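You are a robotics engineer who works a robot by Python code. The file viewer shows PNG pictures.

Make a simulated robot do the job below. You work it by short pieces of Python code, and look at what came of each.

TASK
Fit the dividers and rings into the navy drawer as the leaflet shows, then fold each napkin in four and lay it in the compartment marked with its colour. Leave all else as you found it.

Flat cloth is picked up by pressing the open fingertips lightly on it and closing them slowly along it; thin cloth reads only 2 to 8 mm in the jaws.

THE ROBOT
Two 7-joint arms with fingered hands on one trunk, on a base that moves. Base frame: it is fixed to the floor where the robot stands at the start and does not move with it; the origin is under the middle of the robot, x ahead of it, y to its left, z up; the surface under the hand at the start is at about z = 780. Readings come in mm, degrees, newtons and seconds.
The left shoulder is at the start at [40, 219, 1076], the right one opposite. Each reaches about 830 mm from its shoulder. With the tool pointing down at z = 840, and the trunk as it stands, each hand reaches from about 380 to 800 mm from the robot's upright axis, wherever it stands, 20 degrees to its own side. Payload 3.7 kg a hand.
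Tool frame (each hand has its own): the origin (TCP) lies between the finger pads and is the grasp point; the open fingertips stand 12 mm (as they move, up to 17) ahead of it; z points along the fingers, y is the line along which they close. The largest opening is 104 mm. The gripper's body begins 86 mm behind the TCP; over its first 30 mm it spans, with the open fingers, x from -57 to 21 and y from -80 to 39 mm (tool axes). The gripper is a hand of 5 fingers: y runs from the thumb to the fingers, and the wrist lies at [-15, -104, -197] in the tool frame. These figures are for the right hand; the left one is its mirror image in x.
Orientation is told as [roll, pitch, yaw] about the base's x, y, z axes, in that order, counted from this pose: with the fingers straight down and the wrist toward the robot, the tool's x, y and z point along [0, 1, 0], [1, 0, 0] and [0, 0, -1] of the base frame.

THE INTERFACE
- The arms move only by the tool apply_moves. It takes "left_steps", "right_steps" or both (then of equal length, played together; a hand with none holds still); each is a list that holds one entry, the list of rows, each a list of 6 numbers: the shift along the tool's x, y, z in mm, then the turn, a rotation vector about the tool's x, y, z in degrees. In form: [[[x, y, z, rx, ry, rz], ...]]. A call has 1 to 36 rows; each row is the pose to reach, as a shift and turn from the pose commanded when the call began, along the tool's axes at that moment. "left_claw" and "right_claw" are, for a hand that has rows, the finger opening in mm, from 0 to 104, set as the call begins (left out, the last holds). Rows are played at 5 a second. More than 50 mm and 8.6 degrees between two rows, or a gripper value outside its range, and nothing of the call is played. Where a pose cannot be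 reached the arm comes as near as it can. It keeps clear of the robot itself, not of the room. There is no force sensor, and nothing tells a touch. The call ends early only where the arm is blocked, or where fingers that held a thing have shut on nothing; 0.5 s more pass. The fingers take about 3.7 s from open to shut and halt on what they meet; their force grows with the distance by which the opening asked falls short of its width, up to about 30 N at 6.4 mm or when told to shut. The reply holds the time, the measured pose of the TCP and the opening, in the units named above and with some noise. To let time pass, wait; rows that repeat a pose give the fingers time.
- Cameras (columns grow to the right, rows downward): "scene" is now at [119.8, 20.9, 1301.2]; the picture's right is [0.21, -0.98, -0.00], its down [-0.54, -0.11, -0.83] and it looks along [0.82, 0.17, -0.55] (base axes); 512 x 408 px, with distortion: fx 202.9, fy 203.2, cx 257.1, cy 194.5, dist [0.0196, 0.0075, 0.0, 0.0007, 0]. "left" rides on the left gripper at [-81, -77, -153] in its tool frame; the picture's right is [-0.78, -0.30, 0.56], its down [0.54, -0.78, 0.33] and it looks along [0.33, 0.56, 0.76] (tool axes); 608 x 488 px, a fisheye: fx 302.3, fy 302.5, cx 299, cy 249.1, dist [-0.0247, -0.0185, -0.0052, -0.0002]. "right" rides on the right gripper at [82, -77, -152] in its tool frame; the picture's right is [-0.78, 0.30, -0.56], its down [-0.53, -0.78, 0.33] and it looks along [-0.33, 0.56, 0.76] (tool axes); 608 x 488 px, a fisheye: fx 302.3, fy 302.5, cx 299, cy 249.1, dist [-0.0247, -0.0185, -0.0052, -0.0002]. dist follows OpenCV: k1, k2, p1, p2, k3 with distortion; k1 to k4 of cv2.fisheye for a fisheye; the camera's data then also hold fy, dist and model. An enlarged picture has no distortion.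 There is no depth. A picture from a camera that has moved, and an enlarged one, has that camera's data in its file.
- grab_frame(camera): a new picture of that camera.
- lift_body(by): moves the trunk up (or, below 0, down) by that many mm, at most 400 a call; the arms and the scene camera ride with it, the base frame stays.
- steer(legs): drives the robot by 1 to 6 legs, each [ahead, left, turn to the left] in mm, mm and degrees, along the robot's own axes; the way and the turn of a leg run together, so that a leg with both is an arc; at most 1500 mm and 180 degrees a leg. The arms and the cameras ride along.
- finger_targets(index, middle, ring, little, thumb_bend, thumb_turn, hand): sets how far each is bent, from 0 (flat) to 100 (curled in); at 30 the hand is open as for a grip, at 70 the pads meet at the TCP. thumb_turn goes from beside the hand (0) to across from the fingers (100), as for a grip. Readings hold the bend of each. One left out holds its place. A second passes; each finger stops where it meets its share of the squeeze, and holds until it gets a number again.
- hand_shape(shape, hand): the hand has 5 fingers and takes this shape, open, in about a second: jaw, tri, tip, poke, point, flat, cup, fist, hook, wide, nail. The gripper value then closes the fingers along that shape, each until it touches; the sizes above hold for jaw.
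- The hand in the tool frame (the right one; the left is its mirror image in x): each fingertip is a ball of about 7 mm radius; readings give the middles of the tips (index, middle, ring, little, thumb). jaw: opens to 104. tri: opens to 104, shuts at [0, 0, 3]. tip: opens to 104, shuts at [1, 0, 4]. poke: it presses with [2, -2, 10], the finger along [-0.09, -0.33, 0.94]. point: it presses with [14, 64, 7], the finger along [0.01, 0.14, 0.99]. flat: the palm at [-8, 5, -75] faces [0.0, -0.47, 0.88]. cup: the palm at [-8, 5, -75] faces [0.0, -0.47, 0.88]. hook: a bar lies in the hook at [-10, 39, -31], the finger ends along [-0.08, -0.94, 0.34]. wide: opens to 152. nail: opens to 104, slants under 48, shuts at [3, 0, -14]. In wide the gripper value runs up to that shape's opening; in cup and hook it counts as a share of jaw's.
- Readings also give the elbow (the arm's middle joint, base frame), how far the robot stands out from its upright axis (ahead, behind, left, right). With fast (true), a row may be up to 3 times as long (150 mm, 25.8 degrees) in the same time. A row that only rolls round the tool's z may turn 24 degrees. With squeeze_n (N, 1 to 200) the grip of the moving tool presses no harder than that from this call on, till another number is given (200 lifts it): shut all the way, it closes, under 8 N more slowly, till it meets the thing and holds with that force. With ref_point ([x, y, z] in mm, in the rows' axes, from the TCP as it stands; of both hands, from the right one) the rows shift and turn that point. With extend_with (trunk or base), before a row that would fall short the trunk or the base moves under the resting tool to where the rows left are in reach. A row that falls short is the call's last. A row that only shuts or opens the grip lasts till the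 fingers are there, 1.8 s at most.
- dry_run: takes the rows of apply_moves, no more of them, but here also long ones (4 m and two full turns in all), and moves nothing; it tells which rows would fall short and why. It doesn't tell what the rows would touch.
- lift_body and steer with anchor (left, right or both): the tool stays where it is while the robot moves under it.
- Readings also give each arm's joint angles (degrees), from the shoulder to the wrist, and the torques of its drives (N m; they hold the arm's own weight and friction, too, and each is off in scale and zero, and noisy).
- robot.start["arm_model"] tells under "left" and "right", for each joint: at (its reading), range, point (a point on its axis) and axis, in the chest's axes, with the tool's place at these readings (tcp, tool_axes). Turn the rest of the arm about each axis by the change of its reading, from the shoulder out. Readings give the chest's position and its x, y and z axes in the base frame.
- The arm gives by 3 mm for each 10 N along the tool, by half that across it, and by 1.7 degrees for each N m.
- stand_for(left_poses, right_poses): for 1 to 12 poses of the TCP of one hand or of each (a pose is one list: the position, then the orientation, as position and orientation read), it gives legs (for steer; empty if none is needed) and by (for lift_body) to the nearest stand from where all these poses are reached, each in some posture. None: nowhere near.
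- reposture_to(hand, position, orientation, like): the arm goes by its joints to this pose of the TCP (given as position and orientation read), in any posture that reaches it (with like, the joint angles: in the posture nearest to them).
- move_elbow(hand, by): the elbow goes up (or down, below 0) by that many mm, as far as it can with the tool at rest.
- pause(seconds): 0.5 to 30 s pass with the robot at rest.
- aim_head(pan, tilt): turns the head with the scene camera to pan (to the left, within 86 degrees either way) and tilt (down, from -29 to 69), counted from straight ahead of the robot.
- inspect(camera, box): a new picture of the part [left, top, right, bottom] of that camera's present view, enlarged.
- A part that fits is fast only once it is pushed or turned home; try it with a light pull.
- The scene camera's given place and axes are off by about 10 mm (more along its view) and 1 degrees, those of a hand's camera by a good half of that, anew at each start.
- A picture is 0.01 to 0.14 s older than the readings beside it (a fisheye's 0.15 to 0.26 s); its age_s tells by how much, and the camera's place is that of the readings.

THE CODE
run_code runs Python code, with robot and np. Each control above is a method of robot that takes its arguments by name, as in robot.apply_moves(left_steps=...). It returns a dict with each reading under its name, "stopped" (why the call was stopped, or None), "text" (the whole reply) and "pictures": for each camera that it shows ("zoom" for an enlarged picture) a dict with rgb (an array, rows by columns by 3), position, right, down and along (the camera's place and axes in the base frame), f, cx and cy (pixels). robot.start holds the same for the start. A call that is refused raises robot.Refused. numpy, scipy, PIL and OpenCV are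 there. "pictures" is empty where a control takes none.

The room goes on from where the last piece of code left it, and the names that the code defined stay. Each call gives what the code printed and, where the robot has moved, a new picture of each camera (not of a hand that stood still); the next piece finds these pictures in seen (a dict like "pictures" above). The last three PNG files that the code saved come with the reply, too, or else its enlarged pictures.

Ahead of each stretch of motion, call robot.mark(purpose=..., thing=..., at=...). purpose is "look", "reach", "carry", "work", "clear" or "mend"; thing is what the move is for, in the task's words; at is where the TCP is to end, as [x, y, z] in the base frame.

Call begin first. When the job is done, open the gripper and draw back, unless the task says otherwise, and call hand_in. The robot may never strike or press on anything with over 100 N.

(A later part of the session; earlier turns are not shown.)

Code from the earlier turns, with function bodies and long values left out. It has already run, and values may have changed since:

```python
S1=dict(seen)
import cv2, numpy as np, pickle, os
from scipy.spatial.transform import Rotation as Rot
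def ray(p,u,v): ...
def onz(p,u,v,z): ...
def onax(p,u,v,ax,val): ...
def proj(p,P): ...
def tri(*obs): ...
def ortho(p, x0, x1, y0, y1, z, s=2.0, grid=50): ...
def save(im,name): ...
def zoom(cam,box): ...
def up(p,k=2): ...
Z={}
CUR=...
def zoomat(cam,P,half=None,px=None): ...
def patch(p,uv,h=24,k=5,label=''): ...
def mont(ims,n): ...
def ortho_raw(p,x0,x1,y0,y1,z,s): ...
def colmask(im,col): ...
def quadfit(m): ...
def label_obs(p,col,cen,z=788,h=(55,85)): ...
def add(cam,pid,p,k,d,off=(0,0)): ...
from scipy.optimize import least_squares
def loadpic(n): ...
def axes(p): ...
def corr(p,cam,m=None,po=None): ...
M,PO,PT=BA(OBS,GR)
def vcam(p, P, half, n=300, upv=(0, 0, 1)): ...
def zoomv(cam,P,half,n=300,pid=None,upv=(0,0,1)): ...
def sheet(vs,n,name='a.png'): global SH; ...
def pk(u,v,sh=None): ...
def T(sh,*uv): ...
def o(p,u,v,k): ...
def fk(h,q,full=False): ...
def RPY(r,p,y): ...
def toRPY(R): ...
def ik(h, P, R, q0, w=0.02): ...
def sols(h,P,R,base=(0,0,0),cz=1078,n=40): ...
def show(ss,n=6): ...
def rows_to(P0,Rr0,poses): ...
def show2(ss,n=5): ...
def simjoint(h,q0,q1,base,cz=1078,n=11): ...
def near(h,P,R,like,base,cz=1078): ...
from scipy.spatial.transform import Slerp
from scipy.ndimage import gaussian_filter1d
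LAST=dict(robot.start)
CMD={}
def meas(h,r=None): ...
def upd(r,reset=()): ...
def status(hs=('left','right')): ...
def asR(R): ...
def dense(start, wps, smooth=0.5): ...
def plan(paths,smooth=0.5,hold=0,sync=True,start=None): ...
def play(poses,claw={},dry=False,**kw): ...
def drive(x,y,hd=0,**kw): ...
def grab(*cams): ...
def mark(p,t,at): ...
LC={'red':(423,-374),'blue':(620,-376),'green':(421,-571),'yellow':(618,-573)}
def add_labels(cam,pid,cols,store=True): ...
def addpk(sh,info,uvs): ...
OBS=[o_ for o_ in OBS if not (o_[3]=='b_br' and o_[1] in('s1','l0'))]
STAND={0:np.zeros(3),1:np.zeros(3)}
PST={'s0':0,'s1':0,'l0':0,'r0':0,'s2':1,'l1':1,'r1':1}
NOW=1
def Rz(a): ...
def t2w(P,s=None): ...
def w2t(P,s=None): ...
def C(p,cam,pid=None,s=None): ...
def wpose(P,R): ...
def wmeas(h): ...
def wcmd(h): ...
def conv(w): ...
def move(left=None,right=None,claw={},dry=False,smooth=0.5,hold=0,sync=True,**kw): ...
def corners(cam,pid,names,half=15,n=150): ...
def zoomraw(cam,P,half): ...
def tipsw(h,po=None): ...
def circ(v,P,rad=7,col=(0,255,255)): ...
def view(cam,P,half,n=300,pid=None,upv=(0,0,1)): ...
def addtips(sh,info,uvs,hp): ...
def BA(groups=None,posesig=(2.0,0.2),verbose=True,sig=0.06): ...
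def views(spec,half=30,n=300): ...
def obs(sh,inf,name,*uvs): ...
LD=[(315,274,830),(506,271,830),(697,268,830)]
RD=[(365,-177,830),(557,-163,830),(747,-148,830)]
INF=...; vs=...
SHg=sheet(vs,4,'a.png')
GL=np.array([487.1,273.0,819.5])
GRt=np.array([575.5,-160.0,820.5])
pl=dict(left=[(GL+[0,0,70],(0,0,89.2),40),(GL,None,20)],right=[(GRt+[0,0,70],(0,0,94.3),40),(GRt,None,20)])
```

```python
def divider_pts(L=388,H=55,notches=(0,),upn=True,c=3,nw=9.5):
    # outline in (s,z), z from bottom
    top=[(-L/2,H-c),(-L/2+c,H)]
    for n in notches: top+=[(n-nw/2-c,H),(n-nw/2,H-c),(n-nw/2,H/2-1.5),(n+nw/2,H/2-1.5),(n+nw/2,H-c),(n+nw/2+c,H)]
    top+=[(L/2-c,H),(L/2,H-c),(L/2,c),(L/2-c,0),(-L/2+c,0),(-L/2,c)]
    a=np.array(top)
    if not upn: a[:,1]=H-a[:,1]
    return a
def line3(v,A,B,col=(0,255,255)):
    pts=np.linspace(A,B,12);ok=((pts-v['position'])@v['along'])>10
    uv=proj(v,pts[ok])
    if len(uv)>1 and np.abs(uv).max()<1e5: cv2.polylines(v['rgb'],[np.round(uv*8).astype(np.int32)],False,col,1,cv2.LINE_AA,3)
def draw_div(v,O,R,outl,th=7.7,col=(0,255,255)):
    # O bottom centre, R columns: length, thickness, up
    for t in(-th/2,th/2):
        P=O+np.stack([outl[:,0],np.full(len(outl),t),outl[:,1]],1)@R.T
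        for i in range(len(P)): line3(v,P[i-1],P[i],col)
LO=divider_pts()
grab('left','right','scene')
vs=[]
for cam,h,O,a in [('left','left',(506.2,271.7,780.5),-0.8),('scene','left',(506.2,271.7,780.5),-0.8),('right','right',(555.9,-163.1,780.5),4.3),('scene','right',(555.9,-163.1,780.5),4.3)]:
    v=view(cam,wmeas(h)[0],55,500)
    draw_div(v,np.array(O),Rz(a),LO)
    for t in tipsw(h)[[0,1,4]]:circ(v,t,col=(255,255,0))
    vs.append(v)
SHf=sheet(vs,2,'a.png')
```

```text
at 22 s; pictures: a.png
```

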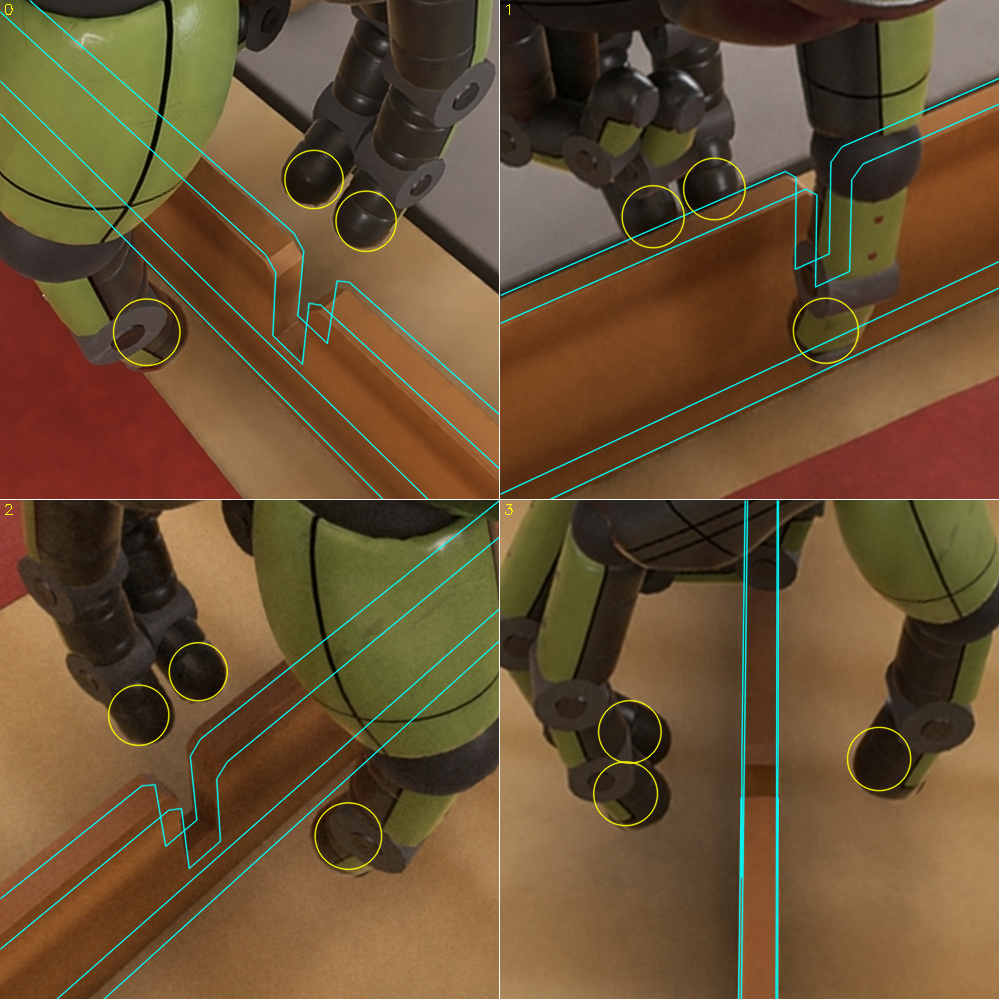

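```python
def grip(claw,rows=1,**kw):
    return play({h:[CMD[h]]*rows for h in claw},claw,**kw)
mark('reach','long dividers',GL)
grip({'left':0,'right':0},rows=2);status()
print(LAST['left_fingertips'],LAST['right_fingertips'])
```

```text
t 24.4 base [29.2, -237.0, 0.3] chest [34.7, -234.7, 1078.3]
left [485.9, 274.1, 819.8] [-0.1, 0.0, 89.0] open 0.2 q [106.9, 67.4, -123.4, 95.5, 61.6, -89.2, 120.1] elbow [207.1, 269.9, 1106.1] cmd [486.52 273.06 819.5 ]
right [575.0, -159.6, 819.8] [0.0, 0.1, 94.4] open 0.7 q [84.0, 6.3, -91.2, 54.8, 115.6, -60.7, -54.7] elbow [388.8, -469.1, 1043.0] cmd [ 574.47 -160.03  820.5 ]
[[-9.1, 5.6, 4.1], [8.7, 4.9, 4.2], [24.9, -6.7, -62.4], [35.6, -7.7, -68.2], [-0.3, -9.9, 2.9]] [[10.3, 4.9, 2.9], [-7.5, 6.0, 3.5], [-26.0, -7.0, -62.6], [-35.8, -7.6, -67.5], [-0.6, -11.1, 2.5]]
at 24 s; pictures: scene, right, left
```

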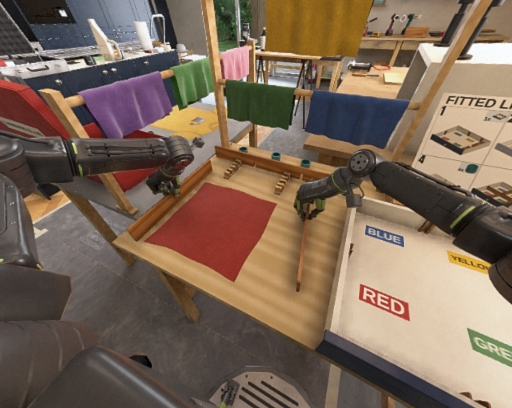

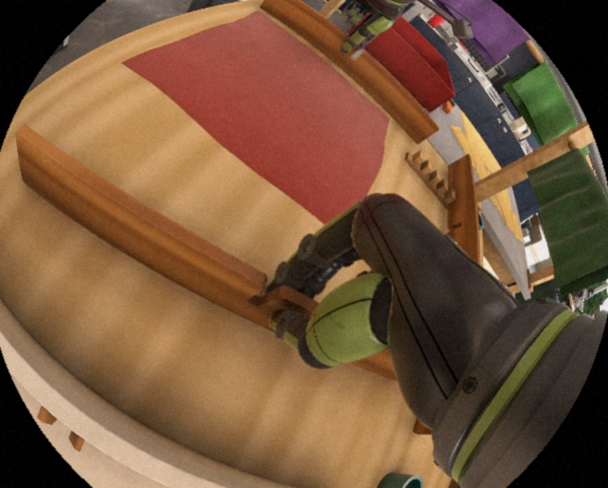

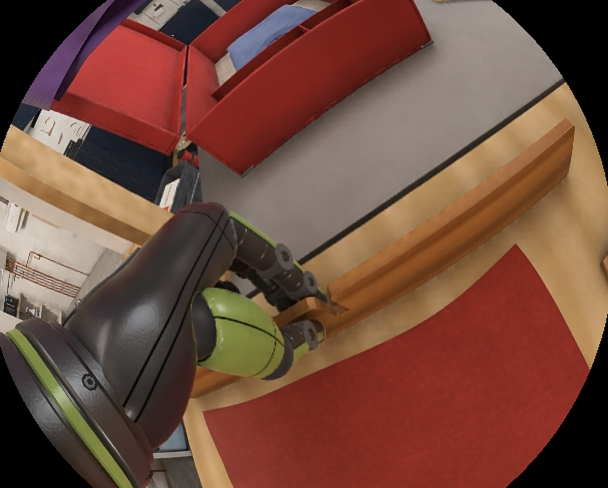

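```python
grab('left','right','scene')
vs=[]
for cam,h,O,a in [('left','left',(506.2,271.7,780.5),-0.8),('scene','left',(506.2,271.7,780.5),-0.8),('right','right',(555.9,-163.1,780.5),4.3),('scene','right',(555.9,-163.1,780.5),4.3)]:
    v=view(cam,wmeas(h)[0],45,500)
    v['rgb']=np.clip(255*(v['rgb']/255.)**0.7,0,255).astype(np.uint8)
    draw_div(v,np.array(O),Rz(a),LO)
    for t in tipsw(h)[[0,1,4]]:circ(v,t,col=(255,255,0))
    vs.append(v)
SHf=sheet(vs,2,'a.png')
v=view('scene',(560,-160,810),230,900);draw_div(v,np.array((555.9,-163.1,780.5)),Rz(4.3),LO);save(v['rgb'],'b.png')
```

```text
at 24 s; pictures: a.png, b.png
```

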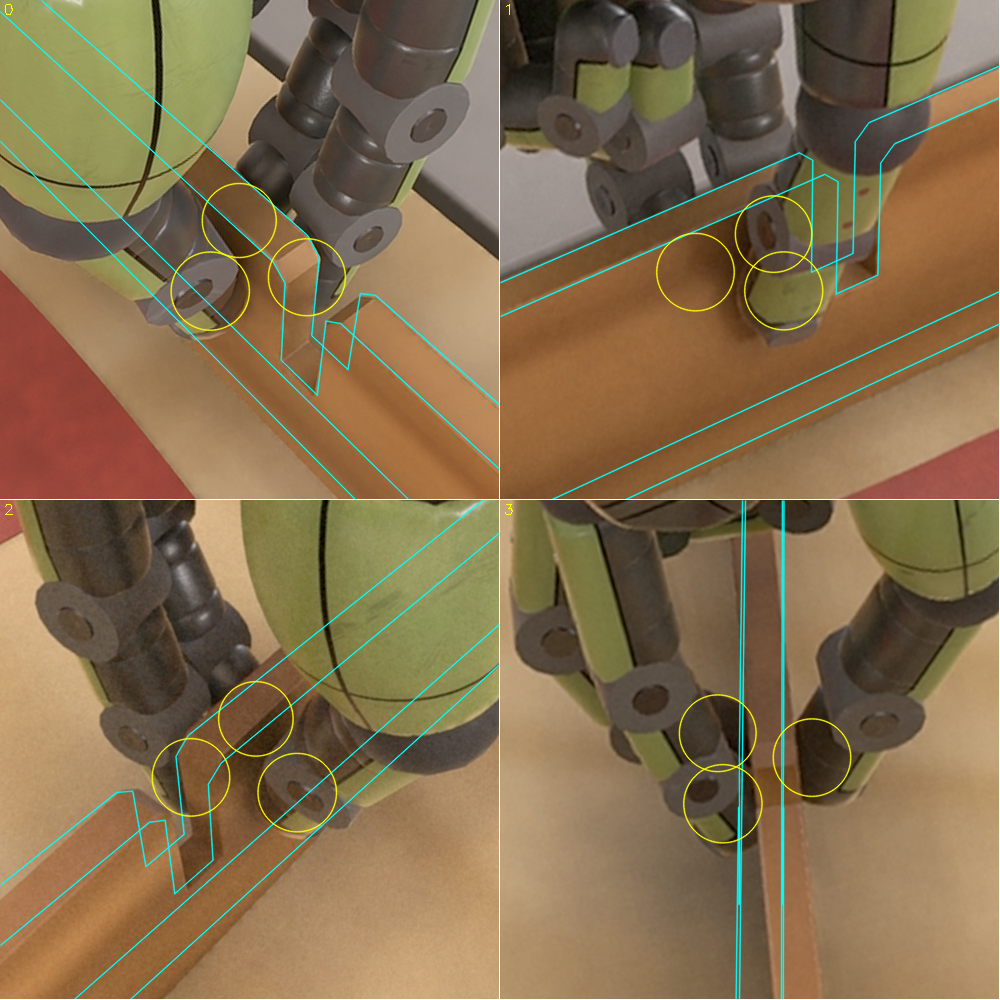

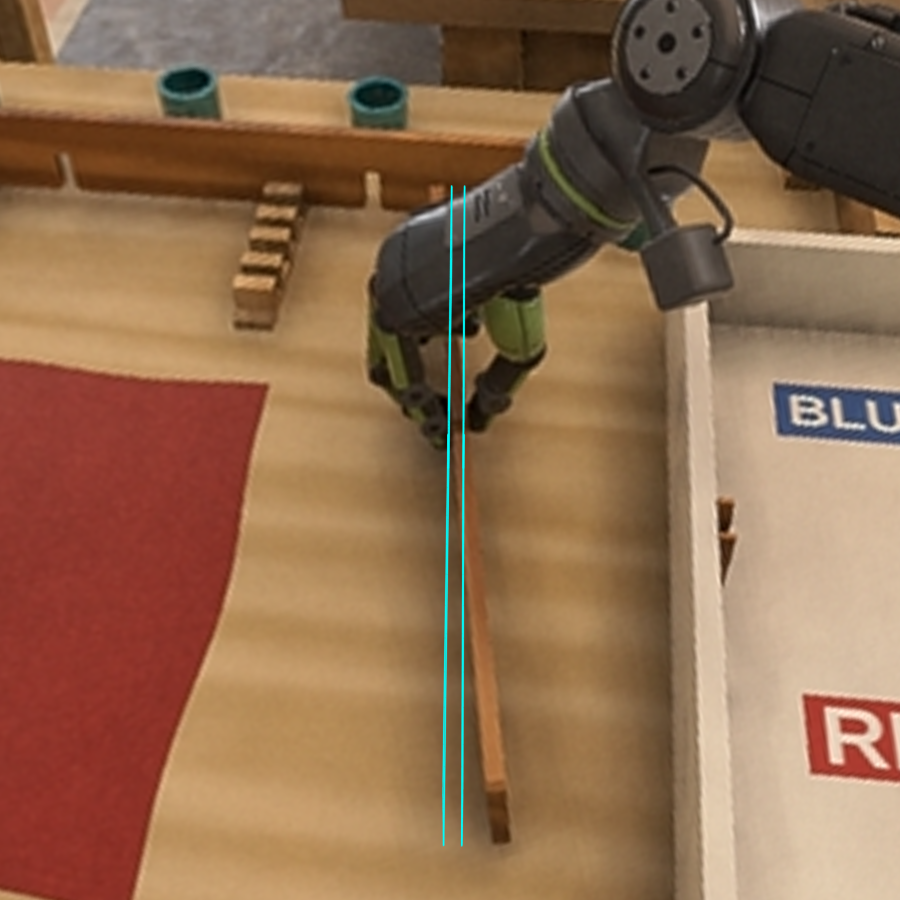

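```python
mark('carry','long dividers',(490,200,925))
move(left=[(GL+[0,0,30],None,15),((490,215,915),None,35)],right=[(GRt+[0,0,30],None,15),((545,-200,925),(0,0,87),35)]);status()
print(LAST['left_fingertips'],LAST['right_fingertips'])
```

```text
t 26.4 base [29.2, -237.0, 0.3] chest [34.7, -234.9, 1078.4]
left [488.8, 215.4, 915.2] [0.0, -0.1, 89.1] open 0.0 q [115.0, 63.4, -116.0, 101.1, 68.7, -104.9, 120.9] elbow [219.1, 259.0, 1135.0] cmd [489.36 215.05 915.  ]
right [544.4, -199.8, 925.2] [-0.3, 0.2, 87.3] open 0.4 q [97.0, 19.4, -92.6, 76.7, 116.5, -59.7, -35.3] elbow [377.1, -540.9, 1113.0] cmd [ 543.93 -200.    925.  ]
[[-9.1, 5.6, 4.1], [8.7, 4.9, 4.2], [24.6, -5.5, -66.8], [36.2, -5.1, -71.8], [-0.3, -9.9, 2.9]] [[9.6, 5.6, 4.4], [-7.5, 6.0, 3.5], [-24.9, -4.3, -66.3], [-37.1, -6.3, -70.5], [-0.6, -11.1, 2.5]]
at 26 s; pictures: scene, right, left
```

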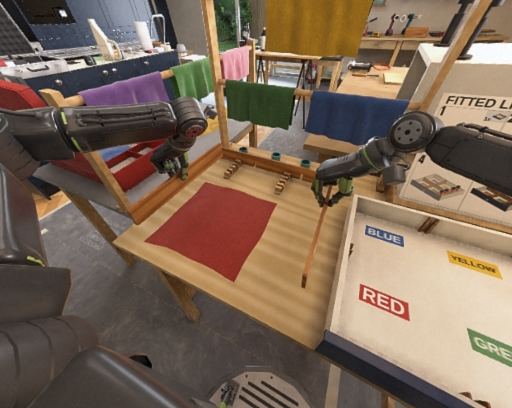

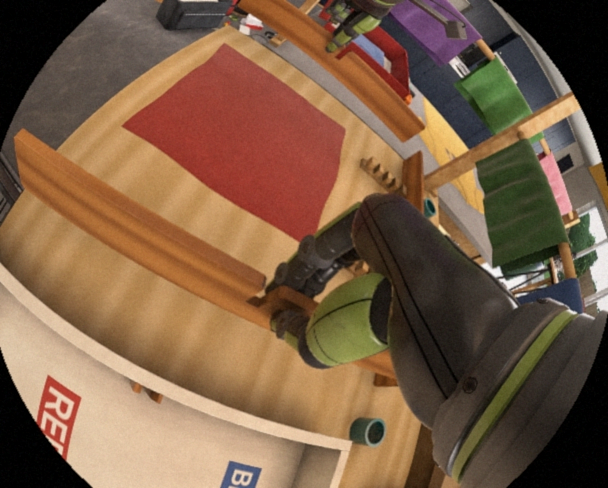

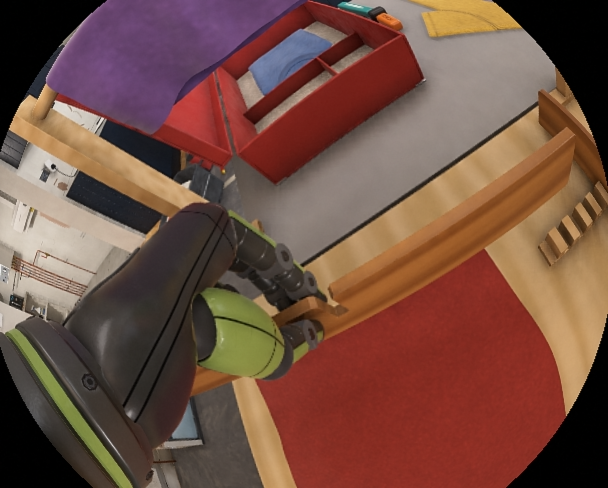

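```python
pl=dict(left=[((500,110,925),(0,0,45),35,7),((510,10,925),(0,0,-25),35,7),((512,-140,925),(0,0,-91),35,7)],right=[((512,-385,925),(0,0,84.5),40),(None,None,-12)])
def dense_fix(start,wps,smooth=0.5): pass
import inspect as _i
_d=dense
def dense(start,wps,smooth=0.5):
    Ps=[start[0]];Rs=[start[1]];ts=[0]
    for w in wps:
        P=Ps[-1] if w[0] is None else np.array(w[0],float);R=Rs[-1] if w[1] is None else asR(w[1]);v=w[2] if len(w)>2 else 40;a=w[3] if len(w)>3 else 7.5
        d=-v if v<0 else max(np.linalg.norm(P-Ps[-1])/v,np.degrees(Rot.from_matrix(Rs[-1].T@R).magnitude())/a,0.05)
        Ps.append(P);Rs.append(R);ts.append(ts[-1]+d)
    pad=2*smooth;tt=np.arange(-pad,ts[-1]+pad+0.05,0.05);tc=np.clip(tt,0,ts[-1])
    P=np.stack([np.interp(tc,ts,np.array(Ps)[:,i]) for i in range(3)],1)
    Q=Slerp(ts,Rot.from_matrix(Rs))(tc).as_quat()
    for i in range(1,len(Q)):
        if Q[i]@Q[i-1]<0:Q[i]*=-1
    if smooth>0:
        P2=gaussian_filter1d(P,smooth/0.05,axis=0,mode='nearest',truncate=2);Q2=gaussian_filter1d(Q,smooth/0.05,axis=0,mode='nearest',truncate=2)
        P2[-1]=P[-1];Q2[-1]=Q[-1];P,Q=P2,Q2
    return tt-tt[0],P,Q
pl['right']=[((512,-385,925),(0,0,84.5),20)]
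ps=plan({h:conv(w) for h,w in pl.items()},smooth=1,sync=False);print(len(ps['left']))
print(rows_to(*CMD['left'],ps['left'])[-3:])
play(ps,dry=True)
```

```text
30
[[-26.798284490297874, -348.93903901409317, -9.999999999999886, 0.0, 0.0, 177.68360221074894], [-26.930646064669702, -353.7871006429472, -9.999999999999886, 0.0, 0.0, 179.8166694766341], [-26.954429548601322, -354.65822805584185, -10.0, -0.0, -0.0, -179.8]]
left hand would fall short: row 30 (row 30: joint 3, 7 at its end (1 is at the shoulder); short by 1.0 mm and 133.0 degrees; another posture of the arm reaches the last pose; with extend_with the robot looks for a place from which the rows are in reach)
left fingertips at the last pose, as now bent (base frame): [[501.0, -146.0, 920.0], [519.0, -146.0, 920.0], [535.0, -136.0, 990.0], [547.0, -136.0, 995.0], [510.0, -130.0, 921.0]]
right fingertips at the last pose, as now bent (base frame): [[503.0, -379.0, 921.0], [520.0, -380.0, 921.0], [536.0, -391.0, 991.0], [548.0, -394.0, 995.0], [511.0, -396.0, 923.0]]
at 26 s; pictures: scene
```

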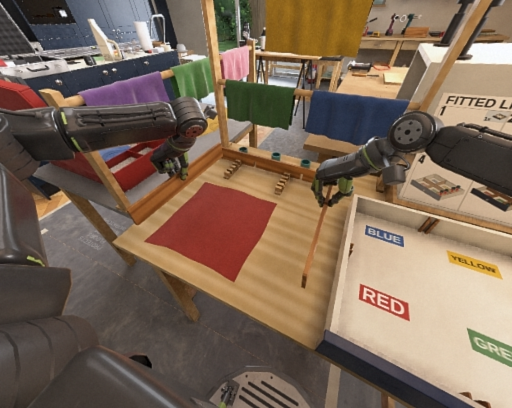

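```python
pl['left'][-1]=((512,-140,925),(0,0,-90),35,7)
ps=plan({h:conv(w) for h,w in pl.items()},smooth=1,sync=False)
def reach_ok(ps):
    t=robot.dry_run(**{h+'_steps':[rows_to(*CMD[h],p[:36] if len(p)<=36 else [p[i] for i in np.linspace(0,len(p)-1,36).astype(int)])] for h,p in ps.items()})['text']
    ok=t.startswith('every row is in reach')
    if not ok: print(t)
    return ok
def go(left=None,right=None,claw={},smooth=0.5,hold=0,sync=True,**kw):
    ps=plan({'left':conv(left),'right':conv(right)},smooth,hold,sync)
    assert reach_ok(ps),'not in reach'
    return play(ps,claw,**kw)
mark('carry','long dividers',(512,-478,925))
go(**pl,smooth=1,sync=False);status()
```

```text
t 32.9 base [29.2, -237.0, 0.3] chest [34.6, -235.9, 1078.0]
left [510.2, -140.6, 924.0] [-0.2, 0.2, -90.1] open 0.0 q [100.6, 40.7, -97.3, 91.6, 123.8, -62.2, -46.4] elbow [322.1, 175.9, 1119.8] cmd [ 510.99 -139.97  925.  ]
right [511.6, -385.4, 925.6] [0.3, 0.1, 84.7] open 0.4 q [96.5, 49.2, -90.8, 93.6, 119.7, -66.2, -44.5] elbow [295.0, -682.2, 1101.1] cmd [ 510.74 -384.97  925.  ]
at 33 s; pictures: scene, right, left
```

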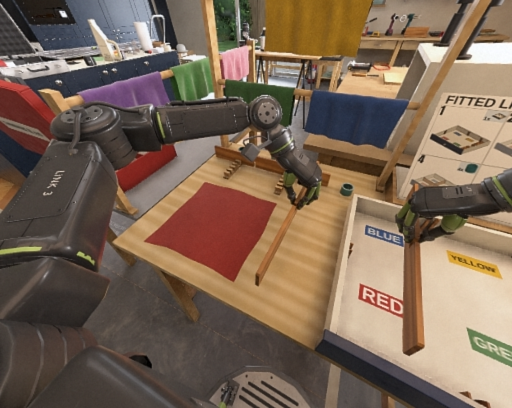

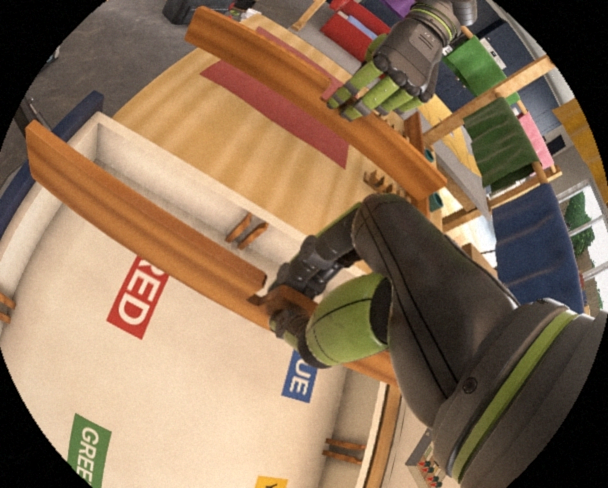

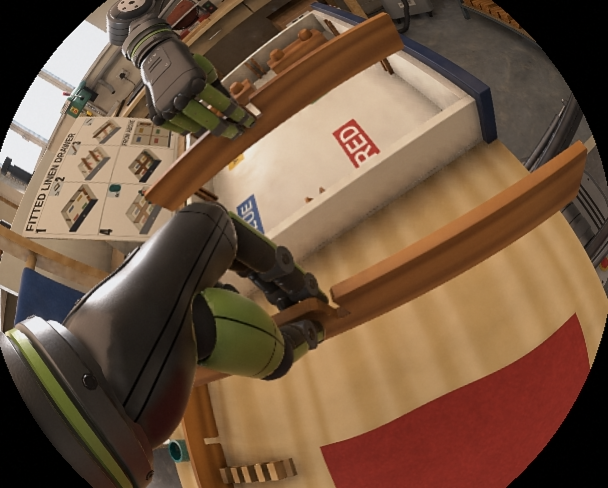

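```python
grab('left','right','scene')
def endsP(h,sgn=1):
    P,R=wmeas(h);c=P+np.array([-20,0,-12]);return [c+[-190,0,0],c+[190,0,0]]
eL=endsP('left');eR=endsP('right')
vs,INF=views([('scene','s3',eL[0]),('left','l3',eL[0]),('right','r3',eL[0]),('right','r3',eL[1]),('scene','s3',eR[0]),('left','l3',eR[0]),('right','r3',eR[0]),('left','l3',eR[1]),('scene','s3',eL[1]),('scene','s3',eR[1]),('left','l3',eL[0]+[190,0,0]),('right','r3',eR[0]+[190,0,0])],half=55)
SHg=sheet(vs,4,'a.png')
```

```text
at 33 s; pictures: a.png
```

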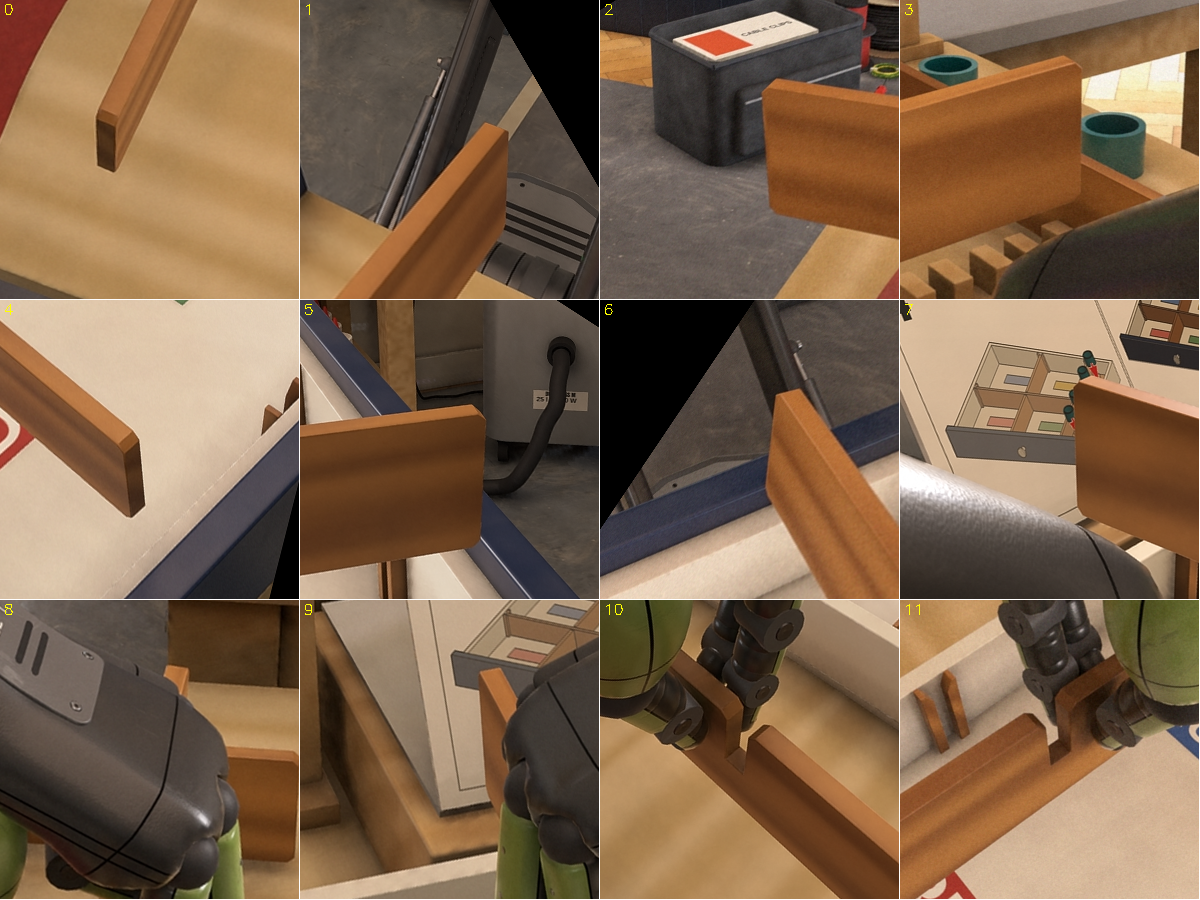

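```python
def rigid(sh,cs,O0,a0=0,verbose=True):
    rs=[ray(*pk(u,v,sh)) for (u,v),m in cs];Ms=np.array([m for _,m in cs],float)
    def f(x):
        P=x[:3]+Ms@Rot.from_euler('xyz',x[3:],degrees=True).as_matrix().T
        return np.concatenate([np.cross(p-o_,d) for p,(o_,d) in zip(P,rs)])
    s=least_squares(f,np.array([*O0,0,0,a0],float),loss='soft_l1')
    if verbose: print('pose',s.x,'res',np.linalg.norm(f(s.x).reshape(-1,3),axis=1))
    return s.x[:3],Rot.from_euler('xyz',s.x[3:],degrees=True).as_matrix()
t=3.85
DL=rigid(SHg,[((97,122),(-194,t,52)),((115,127),(-194,-t,52)),((97,165),(-194,t,3)),((115,171),(-194,-t,3)),((763,93),(-194,-t,52)),((771,205),(-194,-t,3)),((1081,70),(194,-t,52)),((1080,192),(194,-t,3)),((508,135),(-194,t,52)),((505,208),(-194,t,3)),((742,773),(-4.75,t,26)),((727,756),(4.75,t,26))],(490,-140,885))
DR=rigid(SHg,[((124,451),(-194,t,52)),((138,440),(-194,-t,52)),((131,517),(-194,t,3)),((145,506),(-194,-t,3)),((485,418),(-194,t,52)),((480,541),(-194,t,3)),((1075,391),(194,t,52)),((1078,508),(194,t,3)),((775,402),(-194,-t,52)),((766,485),(-194,-t,3)),((1051,766),(-4.75,-t,26)),((1071,750),(4.75,-t,26))],(490,-385,885))
def inhand(h,D):
    P,R=wmeas(h);return R.T@(D[0]-P),R.T@D[1]
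IH={'left':inhand('left',DL),'right':inhand('right',DR)};print(IH)
```

```text
pose [ 494.16 -134.69  885.92    2.92   -2.44   -3.76] res [1.54 0.29 0.28 0.79 2.9  3.37 0.27 0.39 1.6  5.68 0.99 2.14]
pose [ 492.76 -391.02  881.08   -2.75    0.38   -5.15] res [1.47 0.36 2.   1.32 2.94 2.97 2.14 1.87 2.79 1.74 5.19 6.12]
{'left': (array([-16.91,  -5.8 ,  38.16]), array([[ 1.  ,  0.06, -0.05],
       [ 0.06, -1.  ,  0.04],
       [-0.05, -0.05, -1.  ]])), 'right': (array([19.27, -7.32, 44.63]), array([[-1.  ,  0.  , -0.  ],
       [ 0.  ,  1.  ,  0.05],
       [ 0.  ,  0.05, -1.  ]]))}
at 33 s; pictures: none, as the robot has not moved
```

```python
s1=C(S1['scene'],'scene','s1');print('leg',onz(s1,320,349,0),onz(s1,326,353,0),onz(s1,333,348,0))
for cam,pid in [('left','l0'),('right','r0')]:
    p=C(Z[cam+'_body'],cam,pid);save(ortho(p,-200,400,-350,350,230,s=1.2),cam[0]+'.png')
save(ortho(C(CUR['scene'],'scene'),0,450,-600,100,230,s=1.2),'a.png')
```

```text
leg [ 335.63 -569.97    0.  ] [ 307.26 -584.31    0.  ] [ 303.82 -633.27    0.  ]
at 33 s; pictures: l.png, r.png, a.png
```

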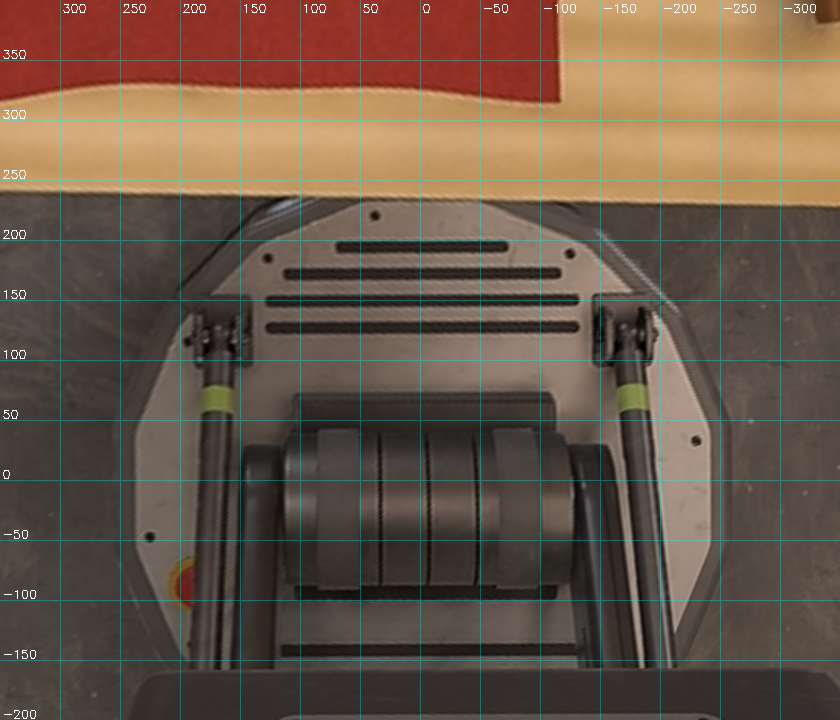

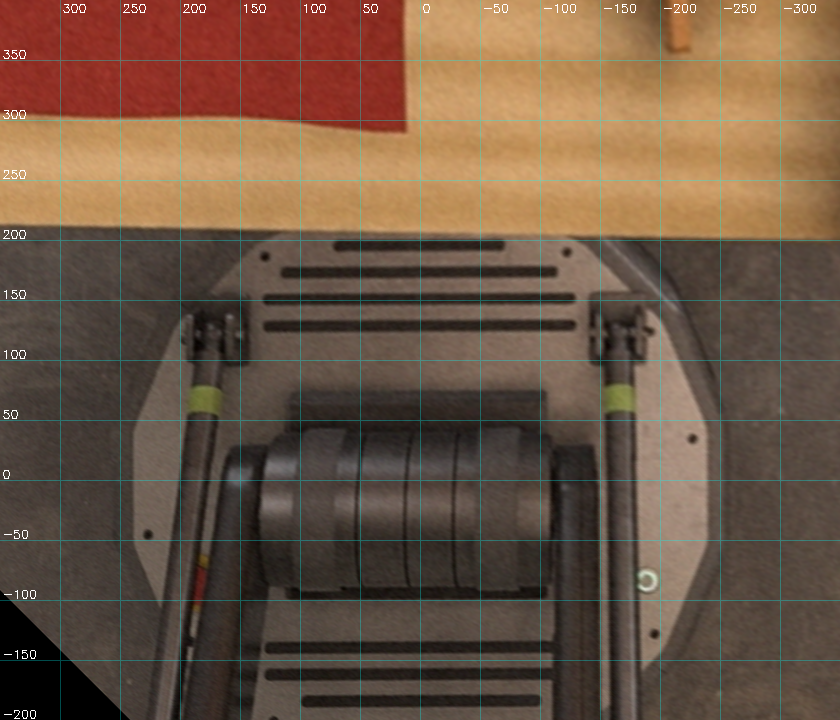

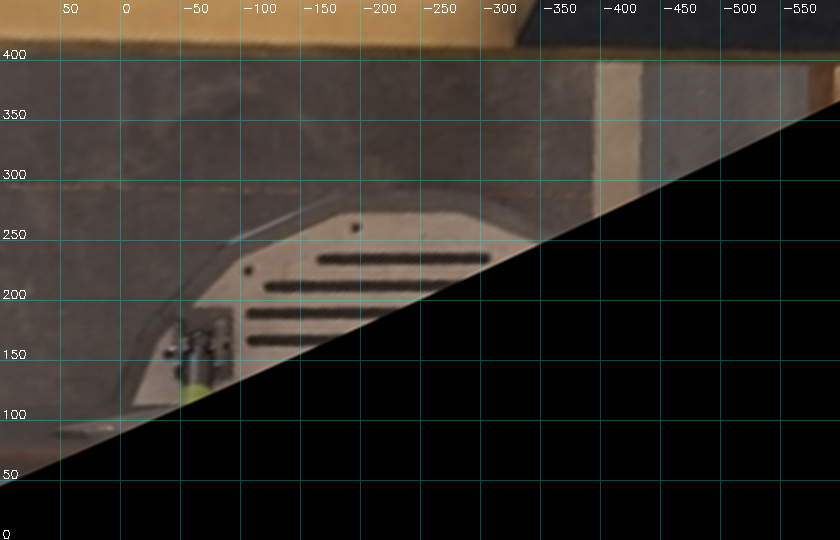

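```python
mark('carry','long dividers',(486,-448,925))
drive(5,-545);upd(robot.aim_head(pan=0,tilt=50));status()
NOW=2;STAND[2]=STAND[1].copy()
def newstand():
    global NOW
    NOW=len(STAND);STAND[NOW]=STAND[NOW-1].copy()
def labcen(c): return np.mean([PT[f'{c}_{k}'] for k in['fl','fr','nl','nr']],0)
def add_labels(cam,pid,cols,store=True):
    ims=[];PST[pid]=NOW
    for c in cols:
        try:
            cen=labcen(c);z=zoomraw(cam,cen,(45,75,1));zc=C(z,cam)
            o_,im,P=label_obs(zc,c,cen,z=cen[2],h=(40,70));ims.append(im)
            ok=abs(np.ptp(P[:,0])-40)<2.5 and abs(np.ptp(P[:,1])-99.5)<3
            print(pid,c,P.mean(0)-cen,np.ptp(P,axis=0)[:2],ok)
            if ok and store:
                for nm,uv in o_.items(): OBS.append((cam,pid,z,nm,uv[0],uv[1]))
        except Exception as e: print(pid,c,'fail',str(e)[:50])
    return ims
grab('scene','left','right')
ims=add_labels('scene','s4',list(LC),False)+add_labels('left','l4',list(LC),False)+add_labels('right','r4',list(LC),False)
save(cv2.resize(mont(ims,4),None,fx=.7,fy=.7),'a.png')
```

```text
t 36.5 base [10.2, -538.9, 0.1] chest [8.6, -539.6, 1077.8]
left [484.9, -446.8, 924.0] [-0.2, 0.2, -90.4] open 0.0 q [100.6, 40.7, -97.3, 91.5, 123.8, -62.3, -46.4] elbow [298.1, -129.8, 1120.1] cmd [ 485.  -445.4  924.1]
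right [484.4, -691.9, 925.2] [0.0, 0.0, 84.4] open 0.5 q [96.4, 49.4, -90.8, 94.1, 119.3, -65.8, -44.5] elbow [264.9, -988.1, 1100.1] cmd [ 484.3 -690.5  925.3]
s4 red [  -8.23 -295.08    0.  ] [  39.41 1849.46] False
s4 blue [-1.78 26.89  0.  ] [39.93 63.97] False
s4 green [-1.8  -0.34  0.  ] [40.94 99.69] True
s4 yellow [-2.32 -0.49  0.  ] [41.13 99.93] True
l4 red [-3.41  0.69  0.  ] [41.76 99.87] True
l4 blue [-5.7 -0.8  0. ] [41.16 98.61] True
l4 green [-5.15  3.09  0.  ] [41.44 97.9 ] True
l4 yellow [-9.12 16.16  0.  ] [41.85 89.01] False
r4 red [-0.51  2.65  0.  ] [ 41.12 101.05] True
r4 blue [0.07 2.29 0.  ] [40.97 99.97] True
r4 green [-0.2  14.84  0.  ] [40.39 74.75] False
r4 yellow fail OpenCV(4.12.0) /io/opencv/modules/imgproc/src/line
at 36 s; pictures: scene, right, left, a.png
```

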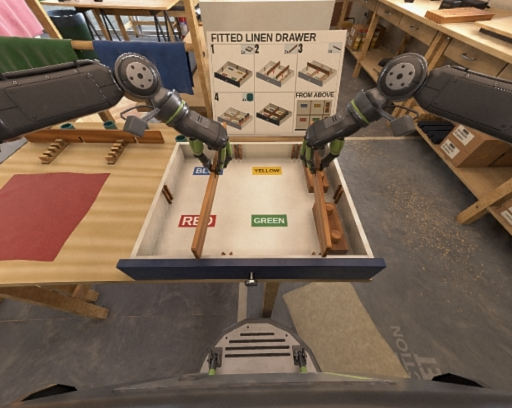

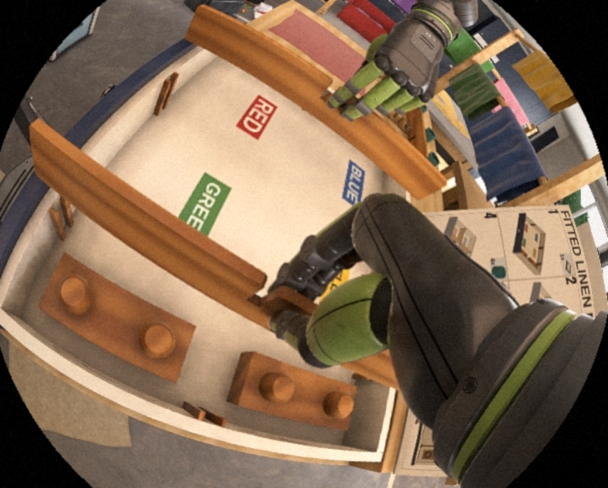

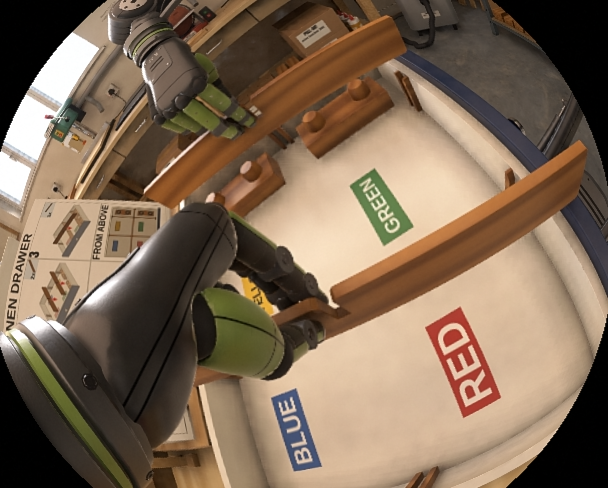

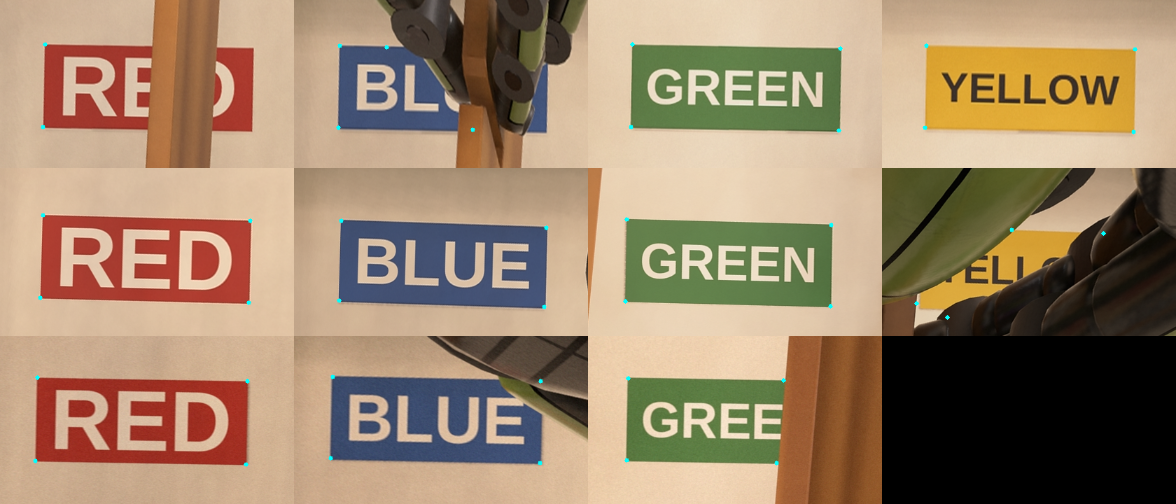

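```python
add_labels('scene','s4',['green','yellow']);add_labels('left','l4',['red','blue','green']);add_labels('right','r4',['red','blue'])
G1b,G1f,G2b,G2f,GXl,GXr=[(682,-484,845),(305,-479,845),(678,-684,845),(301,-680,845),(495,-292,845),(486,-783,845)]
S_,L_,R_=('scene','s4'),('left','l4'),('right','r4')
vs,INF=views([(*S_,P) for P in (G1b,G1f,G2b,G2f,GXl,GXr)]+[(*L_,P) for P in (G1b,G1f,G2b,G2f,GXl,GXr)]+[(*R_,P) for P in (G1b,G1f,G2b,G2f,GXl,GXr)],half=25,n=250)
SHg=sheet(vs,6,'a.png')
def divP(h,m):
    P,R=wmeas(h);O,A=IH[h];return P+R@(O+A@np.array(m,float))
vs,INF2=views([(*S_,divP('left',(-194,0,28))),(*L_,divP('left',(-194,0,28))),(*R_,divP('left',(-194,0,28))),(*R_,divP('left',(194,0,28))),(*S_,divP('right',(-194,0,28))),(*L_,divP('right',(-194,0,28))),(*R_,divP('right',(-194,0,28))),(*L_,divP('right',(194,0,28))),(*L_,divP('left',(0,0,35))),(*R_,divP('left',(0,0,35))),(*L_,divP('right',(0,0,35))),(*R_,divP('right',(0,0,35))),(*S_,divP('left',(0,0,35))),(*S_,divP('right',(0,0,35))),(*S_,divP('left',(194,0,28))),(*S_,divP('right',(194,0,28)))],half=36)
SHh=sheet(vs,4,'b.png')
```

```text
s4 green [-1.79 -0.34  0.  ] [41.01 99.68] True
s4 yellow [-2.31 -0.49  0.  ] [41.16 99.94] True
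l4 red [-3.39  0.7   0.  ] [41.71 99.99] True
l4 blue [-5.69 -0.8   0.  ] [41.15 98.61] True
l4 green [-5.16  3.07  0.  ] [41.41 97.81] True
r4 red [-0.48  2.66  0.  ] [ 41.2 101. ] True
r4 blue [0.07 2.27 0.  ] [40.95 99.77] True
at 36 s; pictures: a.png, b.png
```

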